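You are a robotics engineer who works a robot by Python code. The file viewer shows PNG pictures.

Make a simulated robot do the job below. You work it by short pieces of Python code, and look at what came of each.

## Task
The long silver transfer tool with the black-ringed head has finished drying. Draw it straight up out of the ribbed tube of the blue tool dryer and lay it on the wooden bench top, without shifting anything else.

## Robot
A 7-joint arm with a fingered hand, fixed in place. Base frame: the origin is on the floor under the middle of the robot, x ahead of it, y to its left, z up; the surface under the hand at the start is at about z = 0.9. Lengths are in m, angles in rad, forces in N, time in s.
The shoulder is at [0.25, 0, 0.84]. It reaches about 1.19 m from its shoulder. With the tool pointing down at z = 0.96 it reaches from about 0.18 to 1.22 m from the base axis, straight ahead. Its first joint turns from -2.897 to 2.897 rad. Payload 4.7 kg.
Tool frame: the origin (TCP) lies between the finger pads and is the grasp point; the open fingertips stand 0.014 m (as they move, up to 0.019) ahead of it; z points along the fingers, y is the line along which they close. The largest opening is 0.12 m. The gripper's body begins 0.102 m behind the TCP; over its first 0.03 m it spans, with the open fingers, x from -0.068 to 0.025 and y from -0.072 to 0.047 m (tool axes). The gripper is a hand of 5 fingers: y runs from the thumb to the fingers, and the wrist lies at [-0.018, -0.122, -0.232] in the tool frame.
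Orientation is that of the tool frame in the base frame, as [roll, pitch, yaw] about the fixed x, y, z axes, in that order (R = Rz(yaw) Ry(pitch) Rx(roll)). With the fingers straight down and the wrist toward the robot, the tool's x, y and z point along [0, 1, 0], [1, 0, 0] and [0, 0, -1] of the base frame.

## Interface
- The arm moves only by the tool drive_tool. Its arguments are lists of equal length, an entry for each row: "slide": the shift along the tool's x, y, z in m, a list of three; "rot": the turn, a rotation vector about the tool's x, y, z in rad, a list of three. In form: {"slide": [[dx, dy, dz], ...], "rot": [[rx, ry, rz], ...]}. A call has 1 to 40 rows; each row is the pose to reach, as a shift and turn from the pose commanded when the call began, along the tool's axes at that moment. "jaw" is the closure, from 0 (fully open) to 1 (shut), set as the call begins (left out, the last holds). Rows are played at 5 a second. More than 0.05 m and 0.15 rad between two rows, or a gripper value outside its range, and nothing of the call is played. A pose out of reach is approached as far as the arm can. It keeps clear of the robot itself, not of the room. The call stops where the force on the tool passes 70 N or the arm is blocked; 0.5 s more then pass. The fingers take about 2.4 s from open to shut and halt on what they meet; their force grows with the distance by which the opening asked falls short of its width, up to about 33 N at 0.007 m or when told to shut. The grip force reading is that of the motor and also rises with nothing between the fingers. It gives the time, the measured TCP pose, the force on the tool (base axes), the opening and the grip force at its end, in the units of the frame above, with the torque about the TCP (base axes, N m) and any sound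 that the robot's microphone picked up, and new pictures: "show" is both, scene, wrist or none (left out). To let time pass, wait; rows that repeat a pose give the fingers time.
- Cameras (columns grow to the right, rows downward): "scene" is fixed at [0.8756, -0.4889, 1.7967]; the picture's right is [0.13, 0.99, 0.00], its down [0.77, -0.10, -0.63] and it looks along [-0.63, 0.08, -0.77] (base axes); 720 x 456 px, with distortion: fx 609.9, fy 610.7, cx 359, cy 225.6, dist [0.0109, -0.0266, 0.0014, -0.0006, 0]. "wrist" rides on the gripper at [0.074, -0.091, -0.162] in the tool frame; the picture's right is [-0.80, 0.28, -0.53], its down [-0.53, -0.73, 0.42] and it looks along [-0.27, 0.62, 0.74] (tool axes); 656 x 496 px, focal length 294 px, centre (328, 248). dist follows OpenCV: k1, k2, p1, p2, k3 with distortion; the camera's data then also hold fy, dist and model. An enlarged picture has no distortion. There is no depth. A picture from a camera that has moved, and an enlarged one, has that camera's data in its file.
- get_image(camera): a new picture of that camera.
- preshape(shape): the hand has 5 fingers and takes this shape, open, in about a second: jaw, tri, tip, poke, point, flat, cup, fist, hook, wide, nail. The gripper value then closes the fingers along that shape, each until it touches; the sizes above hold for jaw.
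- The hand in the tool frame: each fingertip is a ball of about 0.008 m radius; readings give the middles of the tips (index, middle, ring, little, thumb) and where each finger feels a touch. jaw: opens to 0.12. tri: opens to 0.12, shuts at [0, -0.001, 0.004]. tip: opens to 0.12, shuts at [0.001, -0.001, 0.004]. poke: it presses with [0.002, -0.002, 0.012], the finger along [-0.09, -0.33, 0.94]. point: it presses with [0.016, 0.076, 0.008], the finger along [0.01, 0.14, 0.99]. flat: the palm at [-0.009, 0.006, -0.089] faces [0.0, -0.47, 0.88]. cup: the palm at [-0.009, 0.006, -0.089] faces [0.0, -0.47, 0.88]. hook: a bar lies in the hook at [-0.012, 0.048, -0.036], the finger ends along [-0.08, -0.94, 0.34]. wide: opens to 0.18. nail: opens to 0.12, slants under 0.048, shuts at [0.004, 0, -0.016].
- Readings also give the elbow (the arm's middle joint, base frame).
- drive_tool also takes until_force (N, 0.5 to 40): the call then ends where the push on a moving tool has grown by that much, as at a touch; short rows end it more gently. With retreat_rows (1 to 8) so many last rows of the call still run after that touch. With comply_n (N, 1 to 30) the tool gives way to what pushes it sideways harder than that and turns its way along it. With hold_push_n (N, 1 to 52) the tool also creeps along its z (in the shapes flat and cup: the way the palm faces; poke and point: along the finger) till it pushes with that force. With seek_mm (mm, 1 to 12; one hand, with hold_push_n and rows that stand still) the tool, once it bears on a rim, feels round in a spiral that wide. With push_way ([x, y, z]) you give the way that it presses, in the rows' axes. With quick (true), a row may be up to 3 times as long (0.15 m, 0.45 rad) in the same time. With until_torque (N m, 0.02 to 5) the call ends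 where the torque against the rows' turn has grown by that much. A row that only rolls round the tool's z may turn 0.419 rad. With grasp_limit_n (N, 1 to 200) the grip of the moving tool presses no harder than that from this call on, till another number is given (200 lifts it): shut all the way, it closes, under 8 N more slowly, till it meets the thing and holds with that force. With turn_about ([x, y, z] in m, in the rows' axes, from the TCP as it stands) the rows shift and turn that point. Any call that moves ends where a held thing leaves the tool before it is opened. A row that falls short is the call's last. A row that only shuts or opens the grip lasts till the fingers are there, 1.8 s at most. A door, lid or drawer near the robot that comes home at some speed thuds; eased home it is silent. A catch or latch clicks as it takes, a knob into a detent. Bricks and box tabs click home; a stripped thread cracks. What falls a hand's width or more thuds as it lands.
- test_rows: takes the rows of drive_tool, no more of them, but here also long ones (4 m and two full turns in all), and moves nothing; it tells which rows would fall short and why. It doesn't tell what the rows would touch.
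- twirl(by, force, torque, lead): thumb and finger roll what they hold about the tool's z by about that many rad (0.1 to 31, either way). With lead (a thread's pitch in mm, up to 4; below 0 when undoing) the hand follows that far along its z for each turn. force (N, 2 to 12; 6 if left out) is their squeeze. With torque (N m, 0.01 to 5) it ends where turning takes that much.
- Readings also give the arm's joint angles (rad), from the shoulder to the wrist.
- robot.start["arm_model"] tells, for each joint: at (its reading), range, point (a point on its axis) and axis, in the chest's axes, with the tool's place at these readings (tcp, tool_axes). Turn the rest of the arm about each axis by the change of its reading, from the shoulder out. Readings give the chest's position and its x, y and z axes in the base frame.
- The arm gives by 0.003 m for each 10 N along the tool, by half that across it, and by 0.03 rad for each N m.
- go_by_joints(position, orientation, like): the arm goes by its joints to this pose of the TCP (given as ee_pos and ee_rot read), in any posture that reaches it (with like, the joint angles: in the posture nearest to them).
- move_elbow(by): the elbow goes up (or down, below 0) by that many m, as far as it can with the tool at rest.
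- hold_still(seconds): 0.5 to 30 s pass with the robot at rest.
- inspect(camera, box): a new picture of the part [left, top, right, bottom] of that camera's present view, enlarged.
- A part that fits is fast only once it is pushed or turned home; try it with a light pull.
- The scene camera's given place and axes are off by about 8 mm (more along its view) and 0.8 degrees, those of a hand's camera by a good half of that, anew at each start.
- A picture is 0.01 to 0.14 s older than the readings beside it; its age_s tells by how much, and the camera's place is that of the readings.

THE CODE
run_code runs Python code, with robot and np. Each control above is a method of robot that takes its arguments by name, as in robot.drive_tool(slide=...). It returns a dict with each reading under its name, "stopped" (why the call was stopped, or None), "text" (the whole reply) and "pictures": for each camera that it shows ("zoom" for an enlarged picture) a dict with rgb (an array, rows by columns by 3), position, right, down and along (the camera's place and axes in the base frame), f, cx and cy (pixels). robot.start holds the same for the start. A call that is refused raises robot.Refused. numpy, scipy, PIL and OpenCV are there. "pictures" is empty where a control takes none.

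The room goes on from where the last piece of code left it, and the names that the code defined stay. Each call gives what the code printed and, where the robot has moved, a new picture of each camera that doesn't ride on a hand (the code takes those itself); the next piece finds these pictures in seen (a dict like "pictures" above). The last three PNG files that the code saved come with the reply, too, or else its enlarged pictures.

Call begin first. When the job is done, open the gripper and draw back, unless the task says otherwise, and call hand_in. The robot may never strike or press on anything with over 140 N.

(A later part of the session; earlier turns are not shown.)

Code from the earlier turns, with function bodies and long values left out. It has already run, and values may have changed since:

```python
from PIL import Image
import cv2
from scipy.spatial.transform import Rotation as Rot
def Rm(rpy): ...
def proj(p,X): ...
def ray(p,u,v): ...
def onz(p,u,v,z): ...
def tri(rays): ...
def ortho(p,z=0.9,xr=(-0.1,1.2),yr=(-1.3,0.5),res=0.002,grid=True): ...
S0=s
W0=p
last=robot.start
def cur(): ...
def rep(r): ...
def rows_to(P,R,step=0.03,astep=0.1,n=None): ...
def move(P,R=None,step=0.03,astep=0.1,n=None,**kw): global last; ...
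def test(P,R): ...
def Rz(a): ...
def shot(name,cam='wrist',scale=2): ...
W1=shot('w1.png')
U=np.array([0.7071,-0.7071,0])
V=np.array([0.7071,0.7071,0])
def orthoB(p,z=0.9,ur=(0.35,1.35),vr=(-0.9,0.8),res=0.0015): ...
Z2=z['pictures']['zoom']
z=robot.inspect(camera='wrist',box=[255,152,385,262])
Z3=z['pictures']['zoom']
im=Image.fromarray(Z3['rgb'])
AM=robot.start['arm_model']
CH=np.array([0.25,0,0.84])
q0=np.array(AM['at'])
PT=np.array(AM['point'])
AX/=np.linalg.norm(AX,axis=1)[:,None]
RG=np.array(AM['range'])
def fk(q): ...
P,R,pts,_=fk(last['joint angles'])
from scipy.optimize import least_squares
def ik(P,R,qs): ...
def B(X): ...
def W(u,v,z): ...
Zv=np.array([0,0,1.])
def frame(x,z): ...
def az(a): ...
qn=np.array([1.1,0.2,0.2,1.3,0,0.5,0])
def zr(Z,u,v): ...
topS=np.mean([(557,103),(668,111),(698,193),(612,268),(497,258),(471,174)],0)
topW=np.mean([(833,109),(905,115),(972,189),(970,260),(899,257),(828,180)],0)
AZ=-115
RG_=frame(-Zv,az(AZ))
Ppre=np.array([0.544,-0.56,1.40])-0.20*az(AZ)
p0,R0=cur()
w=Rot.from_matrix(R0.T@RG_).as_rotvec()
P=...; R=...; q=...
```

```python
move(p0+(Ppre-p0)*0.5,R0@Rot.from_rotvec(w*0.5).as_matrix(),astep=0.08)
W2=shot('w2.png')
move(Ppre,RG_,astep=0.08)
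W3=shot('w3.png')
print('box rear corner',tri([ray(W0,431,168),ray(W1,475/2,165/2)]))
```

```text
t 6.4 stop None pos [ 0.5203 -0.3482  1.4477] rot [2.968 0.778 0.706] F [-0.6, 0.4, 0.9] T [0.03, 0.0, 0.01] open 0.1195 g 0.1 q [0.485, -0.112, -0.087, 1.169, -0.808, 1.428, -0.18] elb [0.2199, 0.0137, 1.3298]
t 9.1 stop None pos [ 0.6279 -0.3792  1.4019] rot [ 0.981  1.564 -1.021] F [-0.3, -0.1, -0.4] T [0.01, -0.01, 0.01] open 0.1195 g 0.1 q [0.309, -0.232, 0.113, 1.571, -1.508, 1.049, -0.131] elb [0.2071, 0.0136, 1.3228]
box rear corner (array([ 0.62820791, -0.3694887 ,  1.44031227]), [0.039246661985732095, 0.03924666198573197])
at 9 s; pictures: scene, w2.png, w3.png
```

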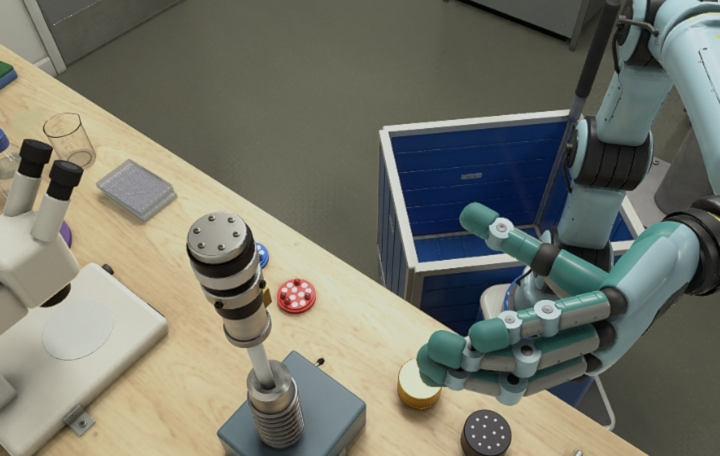

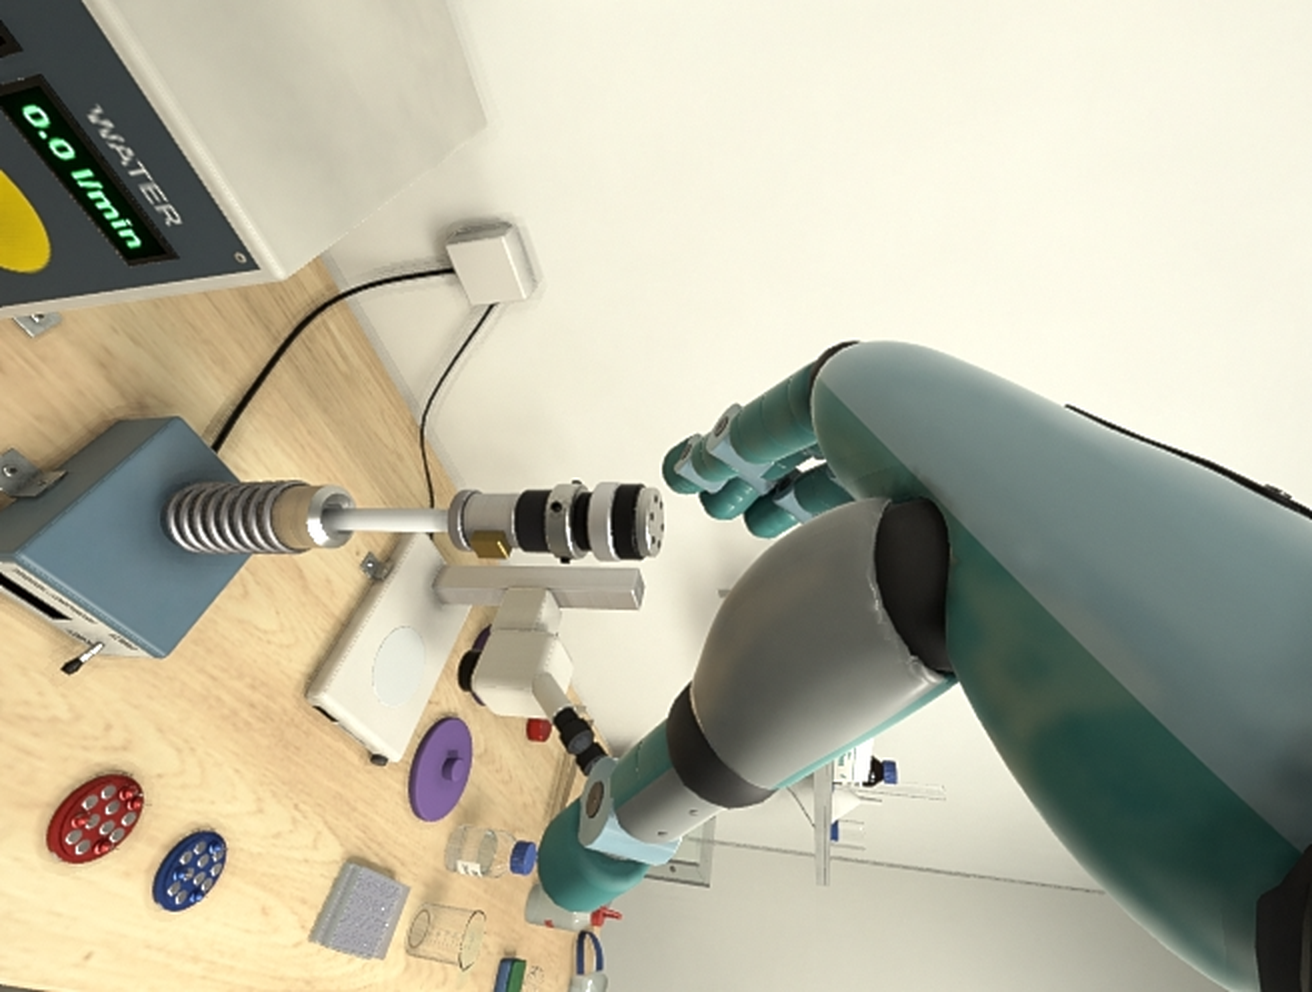

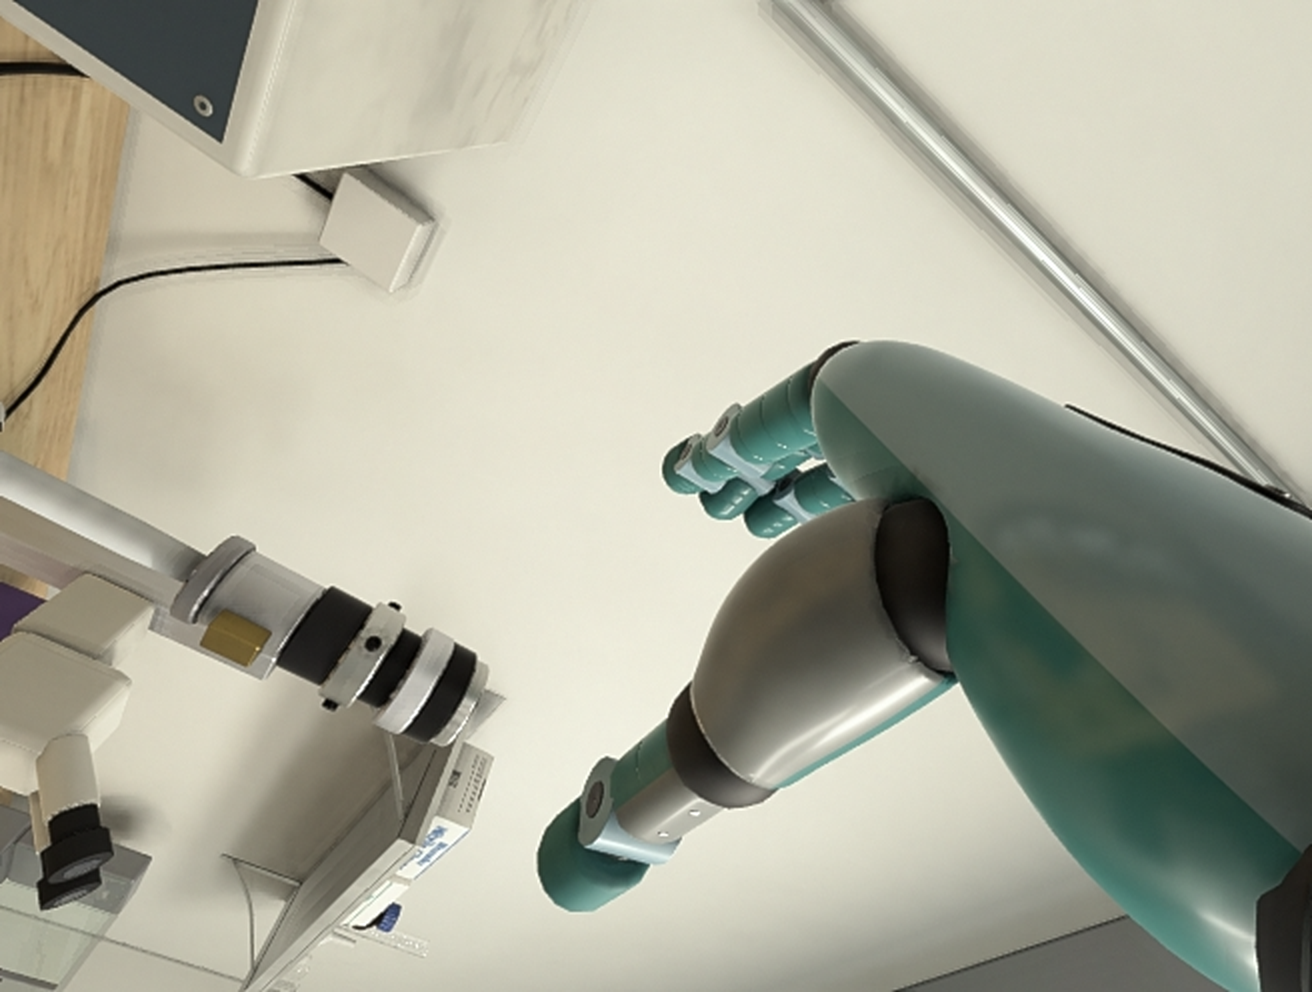

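```python
def h(p,u,v): return ray(p,u/2,v/2)
def T(nm,*r):
    X,e=tri(r);print(nm,np.round(X,4),'B',B(X),np.round(e,4));return X
T('box front top',h(W1,386,372),h(W2,281,281),h(W3,244,178))
T('box rear top',h(W1,475,165),h(W2,486,124),h(W3,506,141))
T('screw70',h(W2,556,507),h(W3,372,643),zr(Z3,550,385),zr(Z2,855,480))
T('eyepiece near',h(W2,583,738),h(W3,88,858),ray(S0,68,167))
T('column top',h(W2,641,570),h(W3,507,696))
T('tube top',h(W2,336,516),h(W1,544,495),ray(S0,270,382))
T('dryer top FR',h(W2,163,656),h(W1,533,630),ray(S0,294.5,351))
T('dryer bracket L',h(W2,8,471),h(W1,409,567))
T('micro bracket',h(W2,371,567),h(W1,655,523),ray(S0,83,423.5))
T('red',h(W2,97,818),h(W1,567,738),ray(S0,296.5,294))
z=robot.inspect(camera='wrist',box=[70,250,260,390]);Z4=z['pictures']['zoom'];im=Image.fromarray(Z4['rgb']);im.resize((im.width*2,im.height*2),Image.LANCZOS).save('z4.png')
Image.fromarray(orthoB(W2,ur=(0.4,1.25),vr=(-0.6,0.3),res=0.001)).save('o1.png')
```

```text
box front top [ 0.6885 -0.4319  1.2067] B [0.792 0.181 1.207] [0.003  0.0013 0.0042]
box rear top [ 0.9185 -0.6604  1.2068] B [1.116 0.183 1.207] [0.0026 0.001  0.003 ]
screw70 [ 0.5555 -0.5321  1.331 ] B [0.769 0.017 1.331] [0.0013 0.0031 0.0027 0.0019]
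eyepiece near [ 0.2933 -0.7785  1.2498] B [ 0.758 -0.343  1.25 ] [0.0021 0.0028 0.0027]
column top [ 0.5422 -0.5007  1.401 ] B [0.737 0.029 1.401] [0.0258 0.0258]
tube top [ 0.5495 -0.5526  1.1258] B [ 0.779 -0.002  1.126] [0.0028 0.0022 0.0029]
dryer top FR [ 0.4351 -0.5284  0.9776] B [ 0.681 -0.066  0.978] [0.0003 0.002  0.0021]
dryer bracket L [ 0.5869 -0.4687  0.9058] B [0.746 0.084 0.906] [0.0013 0.0013]
micro bracket [ 0.4731 -0.851   0.9053] B [ 0.936 -0.267  0.905] [0.0026 0.0007 0.0019]
red [ 0.2973 -0.5199  0.9162] B [ 0.578 -0.157  0.916] [0.0016 0.0015 0.0008]
at 9 s; pictures: z4.png, o1.png
```

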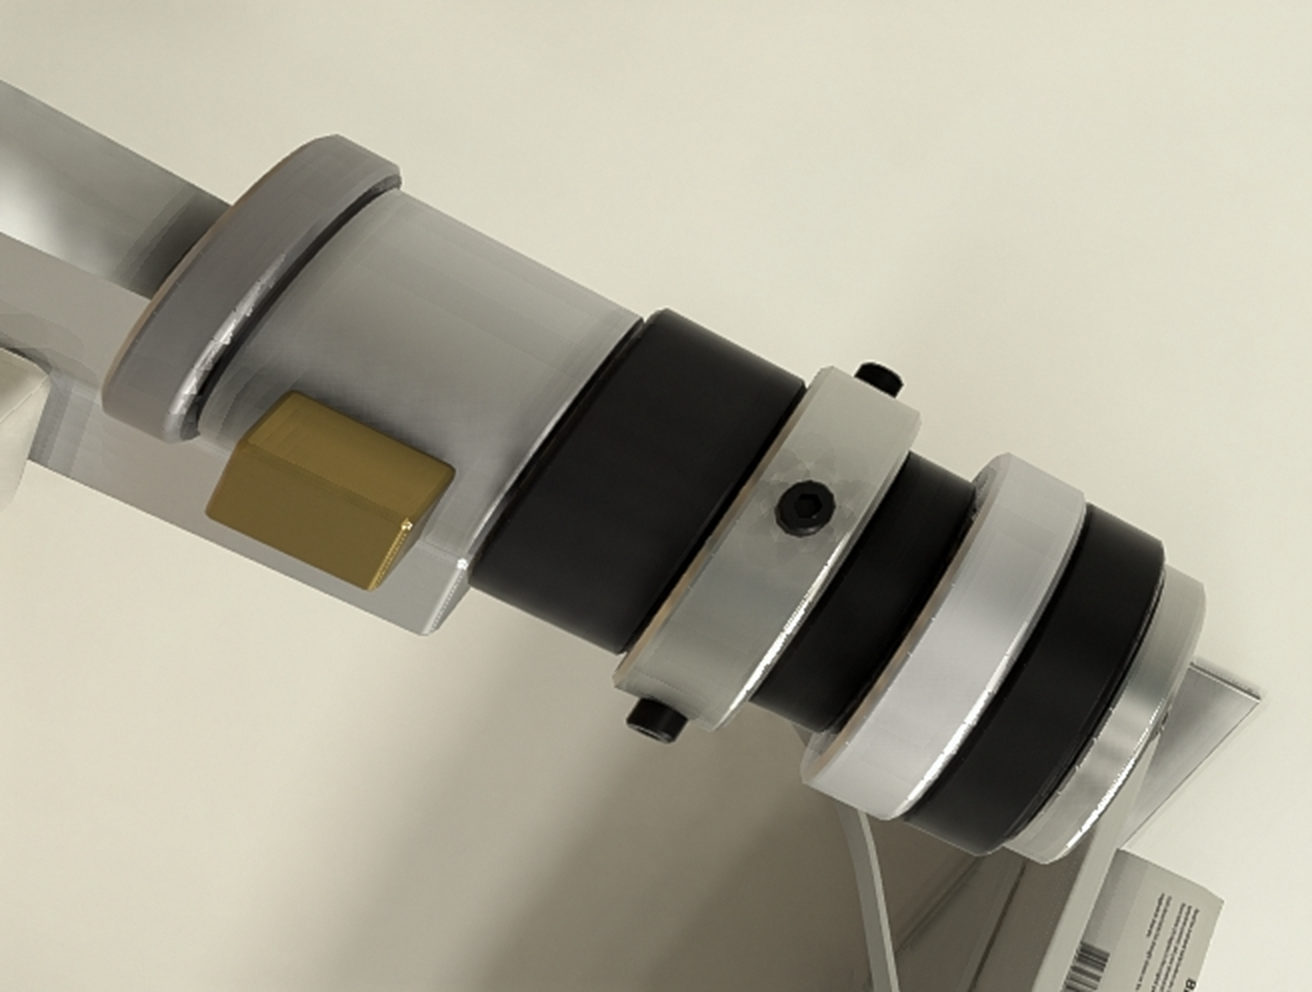

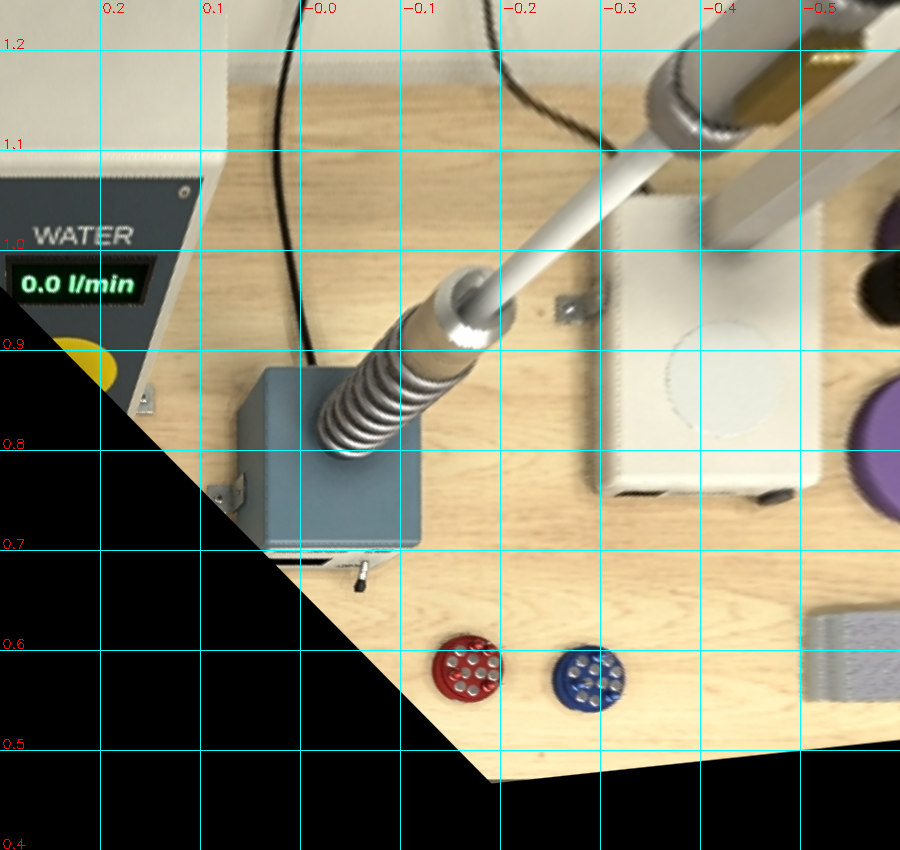

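```python
# silhouette points (picture, u, v, part)
sil=[(Z4,405,192,'silver'),(Z4,635,315,'silver'),(Z4,200,440,'silver'),(Z4,672,310,'black'),(Z4,802,380,'black'),(Z4,472,586,'black'),(Z4,615,652,'black'),
(Z4,1010,455,'ring'),(Z4,1082,492,'ring'),(Z4,806,784,'ring'),(Z4,880,818,'ring'),(Z4,5,82,'rod'),(Z4,225,203,'rod'),(Z4,5,234,'rod'),(Z4,145,293,'rod'),
(Z3,510,405,'black'),(Z3,690,575,'black'),(Z3,432,512,'silver'),(Z3,485,458,'silver'),(Z3,375,665,'rod'),(Z3,270,772,'rod'),(Z3,430,722,'rod'),(Z3,300,852,'rod'),(Z3,668,188,'ring'),(Z3,895,425,'ring'),
(W2,355,509,'rod'),(W2,440,509,'rod'),(W2,355,531,'rod'),(W2,440,533,'rod'),(W2,530,490,'black'),(W2,530,551,'black'),(W2,605,482,'ring'),(W2,605,560,'ring'),
(Z2,760,850,'rod'),(Z2,775,905,'rod'),(Z2,853,818,'rod'),(Z2,875,905,'rod'),(Z2,440,365,'ring'),(Z2,820,290,'ring'),(Z2,618,675,'silver'),(Z2,860,610,'silver')]
parts=['silver','black','ring','rod']
def axis(x): 
    d=np.array([x[2],x[3],1.]);return np.array([x[0],x[1],1.3]),d/np.linalg.norm(d)
def res(x):
    c,d=axis(x);out=[]
    for p,u,v,k in sil:
        o,r=h(p,u,v);n=np.cross(r,d);n/=np.linalg.norm(n)
        out.append(abs((o-c)@n)-x[4+parts.index(k)])
    return np.array(out)
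sol=least_squares(res,[0.545,-0.56,-0.02,-0.04,0.023,0.024,0.029,0.009]);print(sol.x.round(4),(sol.fun*1000).round(1))
C0,D0=axis(sol.x)
def sr(p,u,v):
    o,r=h(p,u,v);n=np.cross(r,D0);n/=np.linalg.norm(n)
    t=np.linalg.lstsq(np.stack([r,-D0],1),C0-o,rcond=None)[0]
    return round((C0+D0*t[1])[2],4),round((o-C0)@n,4)
for nm,a,b in [('flange lo',(335,135),(105,412)),('flange hi',(398,170),(168,442)),('black lo',(665,308),(470,585)),('black hi',(805,383),(620,653)),('screwring lo',(830,366),(615,685)),('screwring hi',(918,412),(710,728)),('groove',(940,468),(790,717)),('ring lo',(1005,453),(803,782)),('ring hi',(1084,493),(885,820)),('bring hi',(1162,540),(985,855)),('cap hi',(1202,585),(1050,863))]:
    print(nm,sr(Z4,*a),sr(Z4,*b))
print('brass',sr(Z4,208,515),sr(Z4,372,590))
print('tilt deg',np.degrees(np.arccos(D0[2])),C0+D0*(1.126-1.3),C0+D0*(1.393-1.3))
```

```text
[ 0.5454 -0.562  -0.008  -0.0308  0.0211  0.0235  0.0286  0.0088] [ 1.2  0.5 -0.9  1.3  0.9 -0.8 -0.7  0.3  0.4 -0.3 -0.2  2.1  0.7 -1.8
 -2.8  0.1  0.7 -0.2 -0.8 -0.7 -0.1  0.1  0.4 -0.4  0.9 -0.8 -1.1  0.9
  2.1 -1.8  0.3 -1.8  0.9 -0.6  0.3  1.1  0.2 -0.4  0.6 -0.5  0.6]
flange lo (np.float64(1.2463), np.float64(-0.0249)) (np.float64(1.246), np.float64(0.0221))
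flange hi (np.float64(1.2562), np.float64(-0.0246)) (np.float64(1.2549), np.float64(0.0222))
black lo (np.float64(1.2993), np.float64(-0.0246)) (np.float64(1.2995), np.float64(0.0227))
black hi (np.float64(1.3235), np.float64(-0.0242)) (np.float64(1.323), np.float64(0.0226))
screwring lo (np.float64(1.3253), np.float64(-0.0283)) (np.float64(1.325), np.float64(0.0268))
screwring hi (np.float64(1.3411), np.float64(-0.0283)) (np.float64(1.3404), np.float64(0.0268))
groove (np.float64(1.3491), np.float64(-0.0221)) (np.float64(1.3499), np.float64(0.0208))
ring lo (np.float64(1.3568), np.float64(-0.0289)) (np.float64(1.3568), np.float64(0.0283))
ring hi (np.float64(1.3717), np.float64(-0.029)) (np.float64(1.3709), np.float64(0.0284))
bring hi (np.float64(1.3875), np.float64(-0.0281)) (np.float64(1.3877), np.float64(0.0271))
cap hi (np.float64(1.3976), np.float64(-0.0246)) (np.float64(1.3978), np.float64(0.0242))
brass (np.float64(1.2651), np.float64(0.0285)) (np.float64(1.2889), np.float64(0.0286))
tilt deg 1.819951688244336 [ 0.54674158 -0.55664925  1.12608777] [ 0.54461225 -0.56485714  1.39295309]
at 9 s; pictures: none, as the robot has not moved
```

```python
last=robot.drive_tool(slide=[[0,0,0]]*3,rot=[[0,0,0]]*3,jaw=0.64);rep(last);print(last['fingertips'])
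z=robot.inspect(camera='scene',box=[400,200,720,420]);Z5=z['pictures']['zoom'];im=Image.fromarray(Z5['rgb']);im=im.resize((im.width*2,im.height*2),Image.LANCZOS)
a=np.array(im);p_,R_=cur()
for zz in [-0.1,-0.08,-0.06,-0.04,-0.02,0,0.02]:
    for yy in [-0.06,-0.04,-0.021,0,0.021,0.04,0.06]:
        uv=proj(Z5,p_+R_@[0,yy,zz])[0]*2;cv2.circle(a,(int(uv[0]),int(uv[1])),3,(255,0,0),-1)
Image.fromarray(a).save('z5.png')
W4=shot('w4.png')
last=robot.drive_tool(slide=[[0,0,0]]*3,rot=[[0,0,0]]*3,jaw=0.0);rep(last)
last=robot.hold_still(seconds=2);print(last['text'])
```

```text
t 11.3 stop None pos [ 0.6277 -0.3783  1.3989] rot [ 1.49   1.565 -0.511] F [-0.7, 0.1, 0.1] T [0.01, 0.0, -0.01] open 0.0427 g 0.0 q [0.312, -0.234, 0.115, 1.573, -1.508, 1.045, -0.129] elb [0.2071, 0.0136, 1.3228]
[[0.0075, 0.03, 0.0052], [-0.0123, 0.0297, 0.0048], [-0.0331, 0.0307, -0.0003], [-0.0501, 0.033, -0.0139], [-0.0003, -0.0307, 0.0035]]
t 13.2 stop None pos [ 0.6277 -0.3783  1.3989] rot [ 1.49   1.565 -0.511] F [0.8, -0.4, -0.3] T [-0.02, 0.02, 0.03] open 0.1145 g 0.0 q [0.312, -0.234, 0.115, 1.573, -1.508, 1.045, -0.129] elb [0.2071, 0.0136, 1.3228]
t: 15.2
ee_pos: [0.6277, -0.3783, 1.3989]
ee_rot: [1.49, 1.565, -0.511]
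contact_force: [0.9, 0.0, -0.7]
mean force: [0.01, -0.27, -0.02]
ft_torque: [0.01, 0.04, -0.02]
opening: 0.1145
grasp_force: 0.0
shape: jaw
fingertips: [[0.0072, 0.0684, 0.0041], [-0.0128, 0.0681, 0.0055], [-0.0332, 0.0688, 0.0013], [-0.052, 0.0668, -0.0218], [-0.0002, -0.0685, 0.0015]]
joint angles: [0.312, -0.234, 0.115, 1.573, -1.508, 1.045, -0.129]
elbow: [0.2071, 0.0136, 1.3228]
chest position: [0.2498, 0.0, 0.8405]
chest axes: [[1.0, 0.0, -0.0001], [0.0, 1.0, 0.0], [0.0001, 0.0, 1.0]]
at 15 s; pictures: scene, z5.png, w4.png
```

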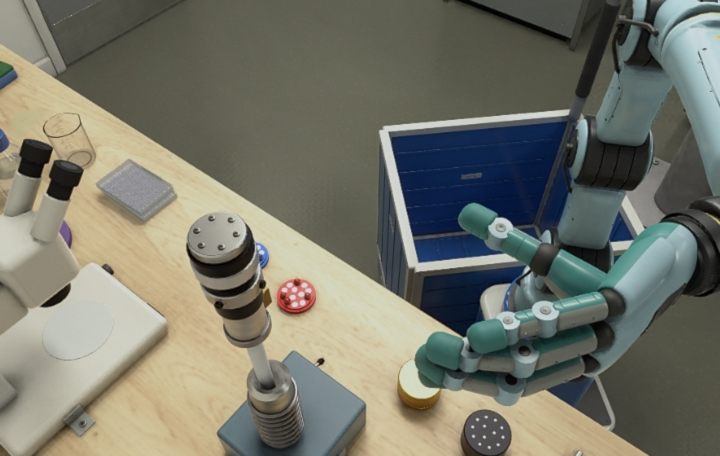

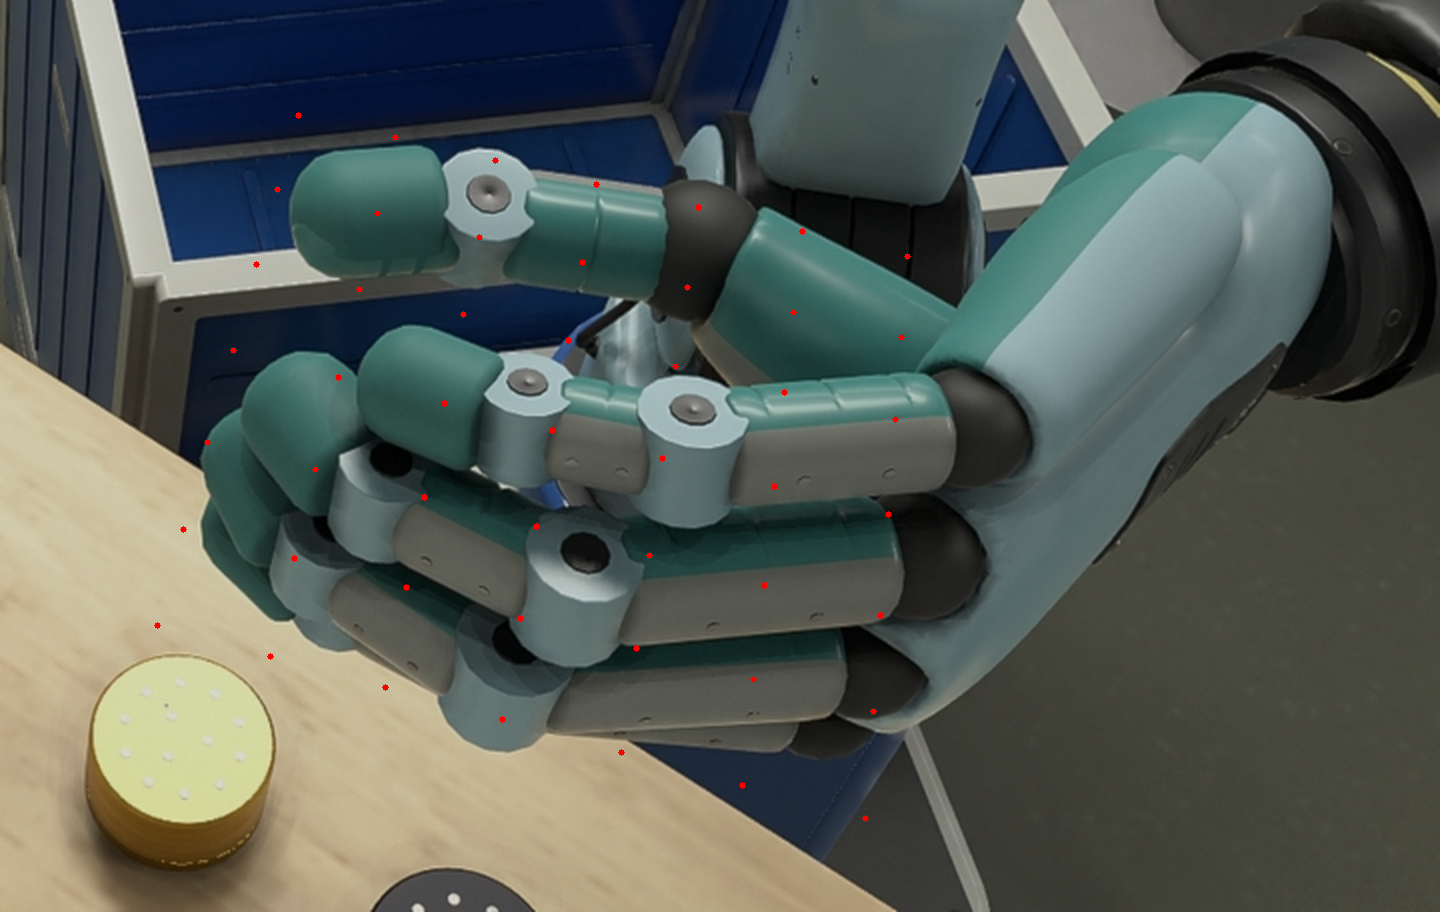

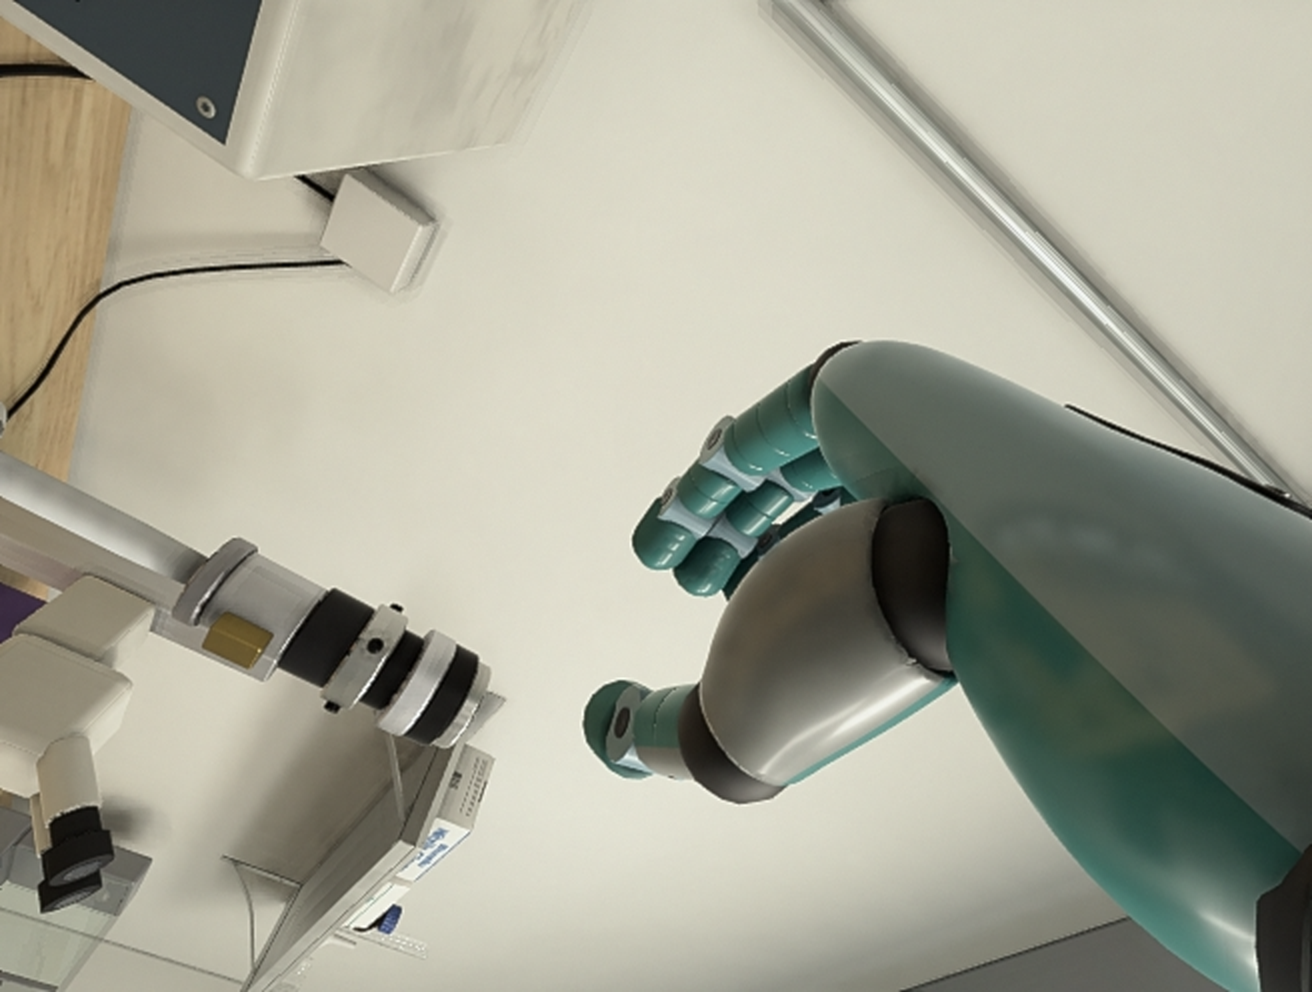

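```python
a=T('top near',h(Z3,516,620),h(Z4,408,522),h(Z2,882,503))
b=T('top far',h(Z3,599,655),h(Z4,372,590))
c=T('bot near',h(Z3,457,676),h(Z4,238,441),h(Z2,902,578))
d=T('bot far',h(Z3,533,711),h(Z4,208,515))
m=(a+b+c+d)/4;ax=C0+D0*(m[2]-1.3);print(m,ax,m-ax,np.linalg.norm(m-ax),np.degrees(np.arctan2(*(m-ax)[[1,0]])))
e=(a-b+c-d)/2;print(np.linalg.norm(e),np.degrees(np.arctan2(e[1],e[0]))+90)
AZ=-133
RG_=frame(-D0,az(AZ))
PG=C0+D0*(1.277-1.3)
Pp=PG-0.09*RG_[:,2]
print(PG,Pp,B(Pp))
test(Pp+[0,0,0.04],RG_)
```

```text
top near [ 0.5312 -0.5325  1.2882] B [ 7.520e-01 -1.000e-03  1.288e+00] [0.0031 0.0026 0.0011]
top far [ 0.5186 -0.5427  1.289 ] B [ 0.75  -0.017  1.289] [0.0025 0.0025]
bot near [ 0.5318 -0.5318  1.2649] B [ 0.752 -0.     1.265] [0.0028 0.0024 0.0009]
bot far [ 0.5192 -0.5407  1.2662] B [ 0.749 -0.015  1.266] [0.0024 0.0024]
[ 0.52518506 -0.53690852  1.2770593 ] [ 0.54553688 -0.56129299  1.27707087] [-2.03518180e-02  2.43844714e-02 -1.15721634e-05] 0.03176159747121264 129.84912067885818
0.015860688094935783 127.16036116345819
[ 0.54553735 -0.56129117  1.2770116 ] [ 0.6069211  -0.49552094  1.27952426] [0.78  0.079 1.28 ]
every row is in reach
fingertips at the last pose, as now bent (base frame): [[0.654, -0.546, 1.312], [0.653, -0.547, 1.332], [0.656, -0.546, 1.352], [0.671, -0.528, 1.372], [0.555, -0.451, 1.322]]
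at 15 s; pictures: scene
```

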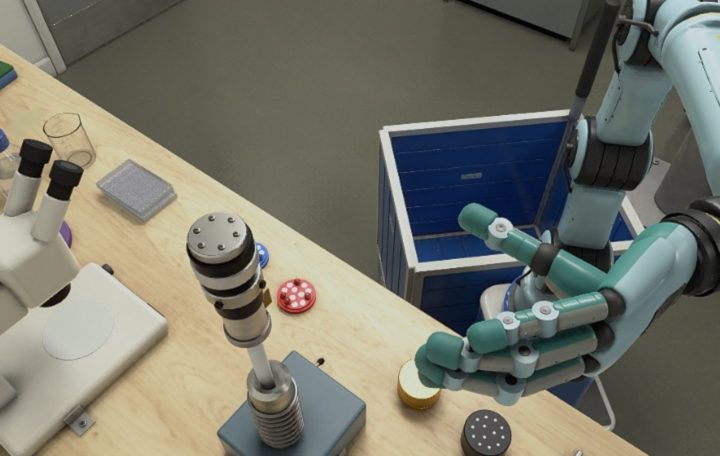

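```python
AZ=-140
RG_=frame(-D0,az(AZ))
PG=C0+D0*(1.278-1.3)-0.004*RG_[:,1]
Pp=PG-0.08*RG_[:,2]
move(Pp+[0,0,0.05],RG_,step=0.02,astep=0.07)
move(Pp,RG_,step=0.012,until_force=8)
W5=shot('w5.png')
def overlay(p,name,C,D,scale=2,prof=((1.246,0.0235),(1.299,0.0235),(1.324,0.0235),(1.341,0.0275),(1.357,0.0286),(1.397,0.0245))):
    im=Image.fromarray(p['rgb']);a=np.array(im.resize((im.width*scale,im.height*scale),Image.LANCZOS))
    e1=np.cross(D,[1,0,0.1]);e1/=np.linalg.norm(e1);e2=np.cross(D,e1)
    for z_,r_ in prof:
        t=np.linspace(0,2*np.pi,40)
        X=C+D*(z_-1.3)+r_*(np.outer(np.cos(t),e1)+np.outer(np.sin(t),e2))
        for u,v in proj(p,X)*scale: cv2.circle(a,(int(u),int(v)),1,(255,0,0),-1)
    p_,R_=cur()
    for f in last['fingertips']:
        u,v=proj(p,p_+R_@np.array(f))[0]*scale;cv2.circle(a,(int(u),int(v)),4,(255,255,0),-1)
    Image.fromarray(a).save(name)
overlay(W5,'w5.png',C0,D0)
```

```text
t 17.4 stop None pos [ 0.604  -0.5065  1.33  ] rot [-2.426  1.535  1.408] F [-0.2, 0.4, 0.0] T [-0.04, 0.04, -0.01] open 0.1145 g 0.1 q [0.529, 0.03, 0.155, 1.388, -1.534, 1.274, -0.012] elb [0.3347, -0.0487, 1.3145]
t 19.8 stop None pos [ 0.6036 -0.5091  1.2818] rot [-2.443  1.542  1.397] F [0.4, -0.2, -0.6] T [0.0, -0.02, 0.03] open 0.1145 g 0.0 q [0.531, -0.002, 0.211, 1.475, -1.574, 1.265, 0.105] elb [0.3283, -0.0439, 1.3141]
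at 20 s; pictures: scene, w5.png
```

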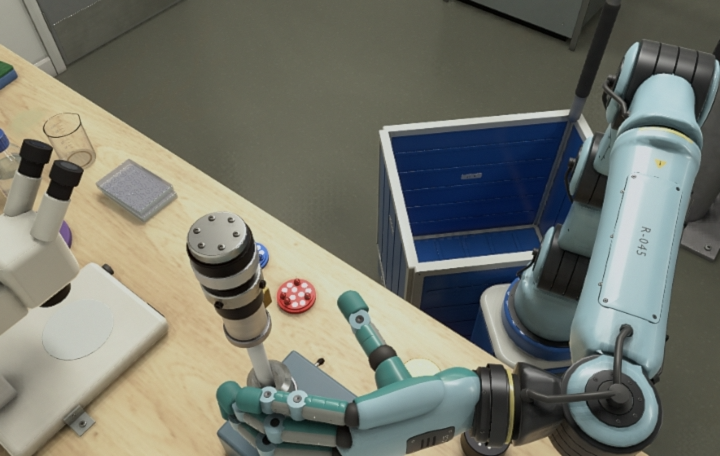

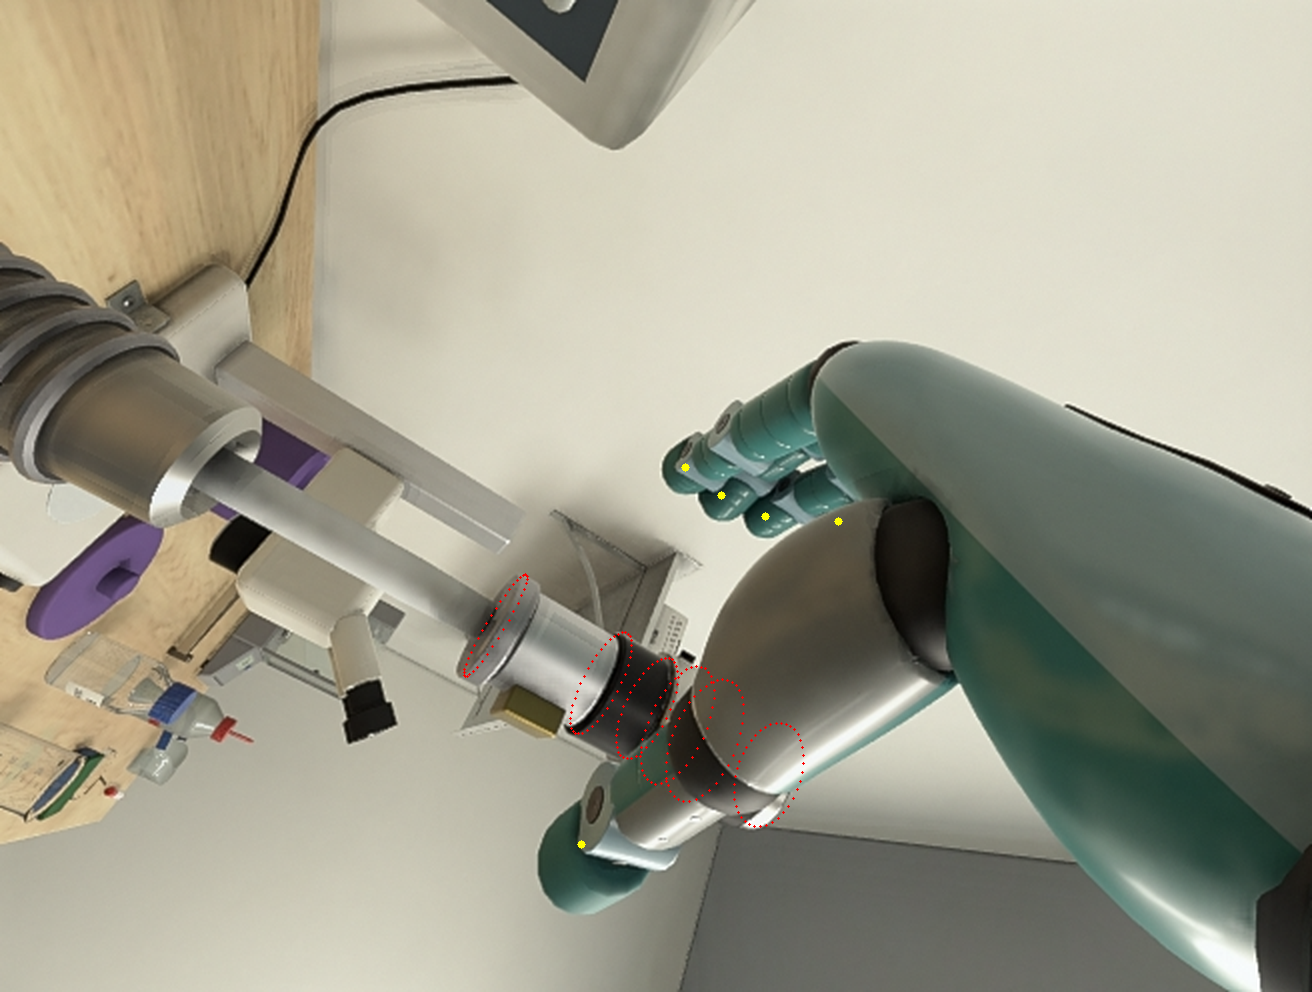

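```python
move(PG+0.001*RG_[:,2],RG_,step=0.008,until_force=4)
last=robot.drive_tool(slide=[[0,0,0]]*2,rot=[[0,0,0]]*2,jaw=0.35);rep(last);print(last['text'])
W6=shot('w6.png');overlay(W6,'w6.png',C0,D0)
z=robot.inspect(camera='scene',box=[130,190,400,400]);Z6=z['pictures']['zoom'];overlay(Z6,'z6.png',C0,D0)
p_,R_=cur();print('axis in tool',R_.T@(C0+D0*(p_[2]-1.3)-p_),R_.T@D0)
```

```text
t 23.5 stop None pos [ 0.5431 -0.5581  1.277 ] rot [-2.671  1.54   1.178] F [0.5, 0.1, -0.4] T [-0.02, 0.01, 0.0] open 0.1145 g 0.0 q [0.677, -0.061, 0.227, 1.532, -1.599, 1.112, 0.133] elb [0.304, -0.043, 1.3168]
t 25.3 stop None pos [ 0.5432 -0.5582  1.277 ] rot [-2.639  1.536  1.21 ] F [0.9, -0.2, 0.2] T [0.0, 0.02, -0.02] open 0.078 g 0.0 q [0.679, -0.061, 0.227, 1.532, -1.599, 1.112, 0.133] elb [0.304, -0.043, 1.3168]
t: 25.3
ee_pos: [0.5432, -0.5582, 1.277]
ee_rot: [-2.639, 1.536, 1.21]
contact_force: [0.9, -0.2, 0.2]
mean force: [-0.18, 0.03, 0.04]
ft_torque: [0.0, 0.02, -0.02]
opening: 0.078
grasp_force: 0.0
shape: jaw
fingertips: [[0.007, 0.0468, 0.0052], [-0.0125, 0.048, 0.0043], [-0.033, 0.0477, 0.001], [-0.0492, 0.0492, -0.0155], [-0.0003, -0.0474, 0.0045]]
joint angles: [0.679, -0.061, 0.227, 1.532, -1.599, 1.112, 0.133]
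elbow: [0.304, -0.043, 1.3168]
joints allow a turn about the tool's z of: [1.92, -1.745]
chest position: [0.2498, -0.0001, 0.8405]
chest axes: [[1.0, 0.0, -0.0001], [0.0, 1.0, 0.0001], [0.0001, -0.0001, 1.0]]
axis in tool [-8.35049926e-05  3.86760516e-03  2.30887998e-04] [-0.99998909  0.00142339 -0.00444946]
at 25 s; pictures: scene, w6.png, z6.png
```

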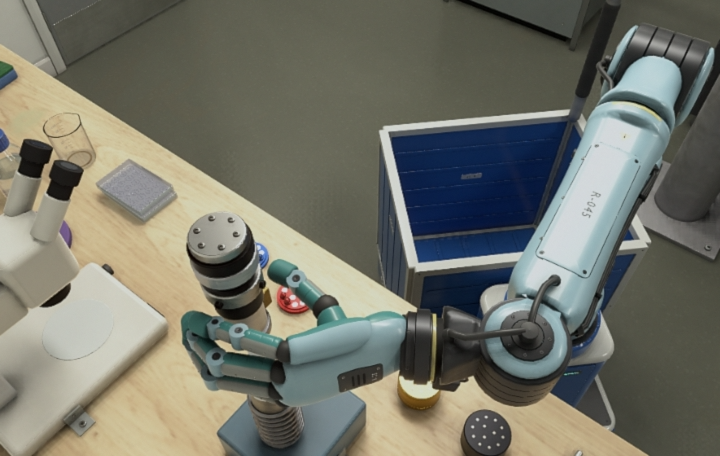

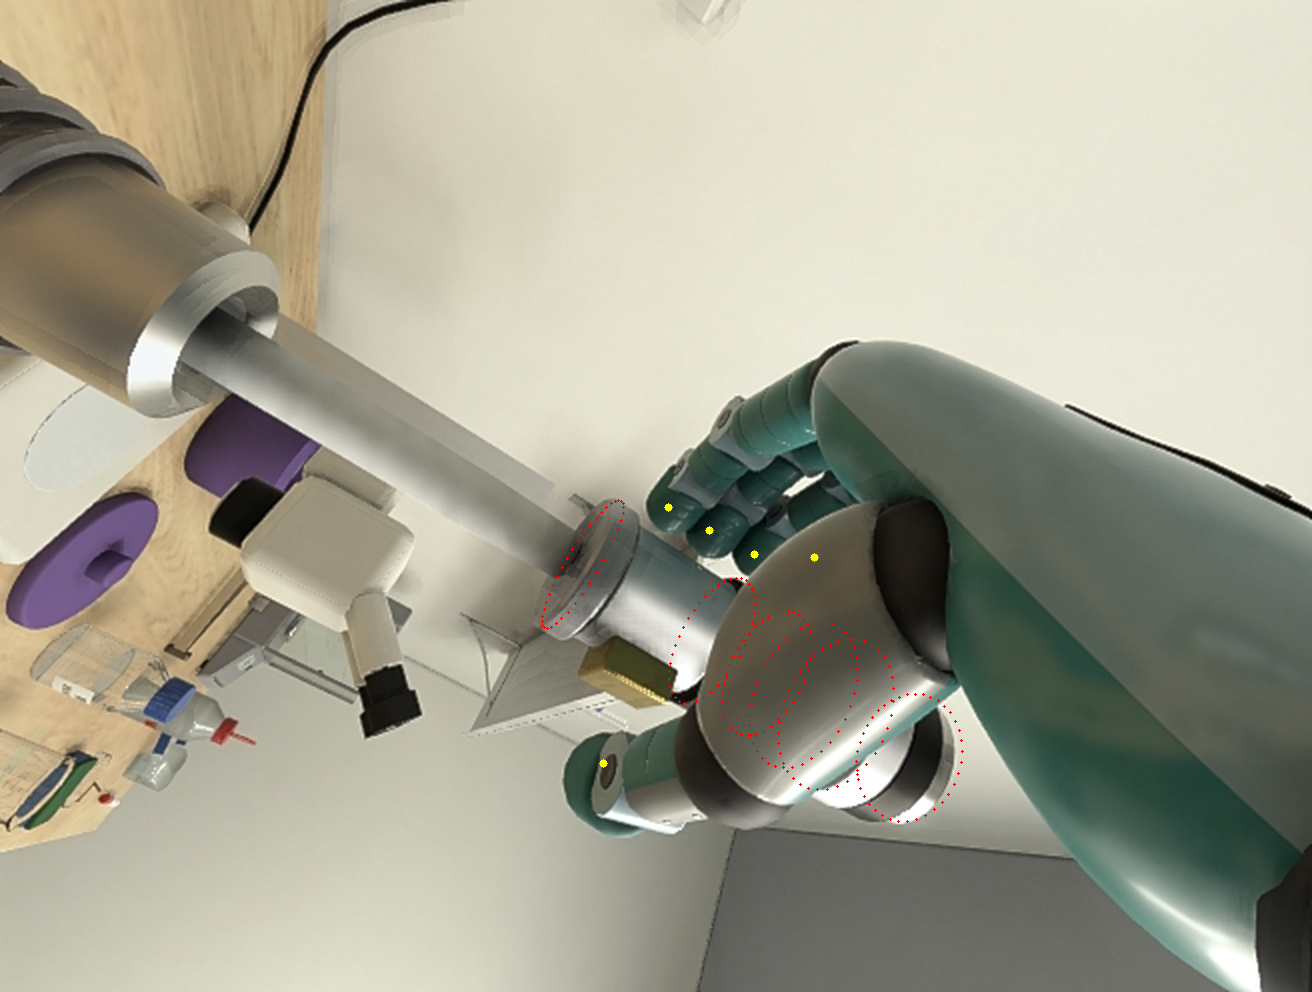

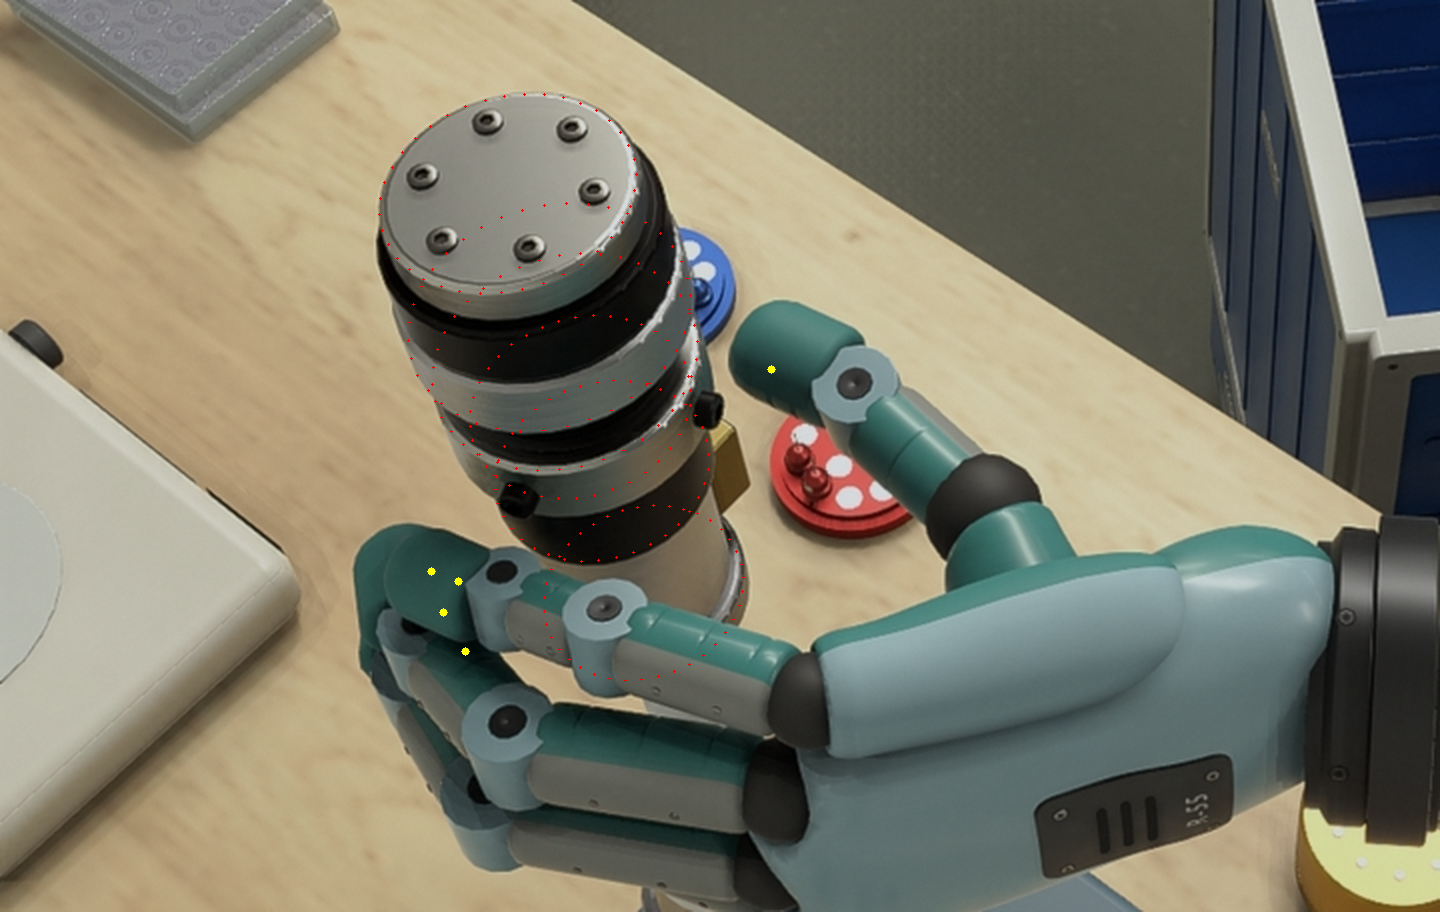

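```python
last=robot.drive_tool(slide=[[0,0,0]]*10,rot=[[0,0,0]]*10,jaw=1.0,grasp_limit_n=6);print(last['text'])
W7=shot('w7.png');overlay(W7,'w7.png',C0,D0)
z=robot.inspect(camera='scene',box=[130,190,400,400]);Z7=z['pictures']['zoom'];overlay(Z7,'z7.png',C0,D0)
```

```text
t: 28.7
ee_pos: [0.5431, -0.5582, 1.2769]
ee_rot: [-2.587, 1.539, 1.261]
contact_force: [0.1, -0.2, 0.7]
mean force: [-0.08, -0.11, 0.06]
ft_torque: [0.01, 0.04, -0.01]
opening: 0.0437
grasp_force: 6.7
shape: jaw
fingertips: [[0.0071, 0.0266, 0.0046], [-0.0124, 0.0292, 0.0058], [-0.0323, 0.0294, 0.0], [-0.0496, 0.0309, -0.0137], [0.0001, -0.0356, 0.0041]]
touch: [[0.0075, 0.0201, 0.0037], [-0.0162, 0.0231, 0.0038], [-0.0334, 0.0227, -0.001], [-0.0493, 0.0251, -0.0127], [0.0003, -0.03, 0.0031]]
joint angles: [0.679, -0.061, 0.227, 1.532, -1.597, 1.112, 0.129]
elbow: [0.304, -0.043, 1.3168]
joints allow a turn about the tool's z of: [1.92, -1.745]
chest position: [0.2498, -0.0001, 0.8405]
chest axes: [[1.0, 0.0, -0.0001], [0.0, 1.0, 0.0001], [0.0001, -0.0001, 1.0]]
at 29 s; pictures: scene, w7.png, z7.png
```

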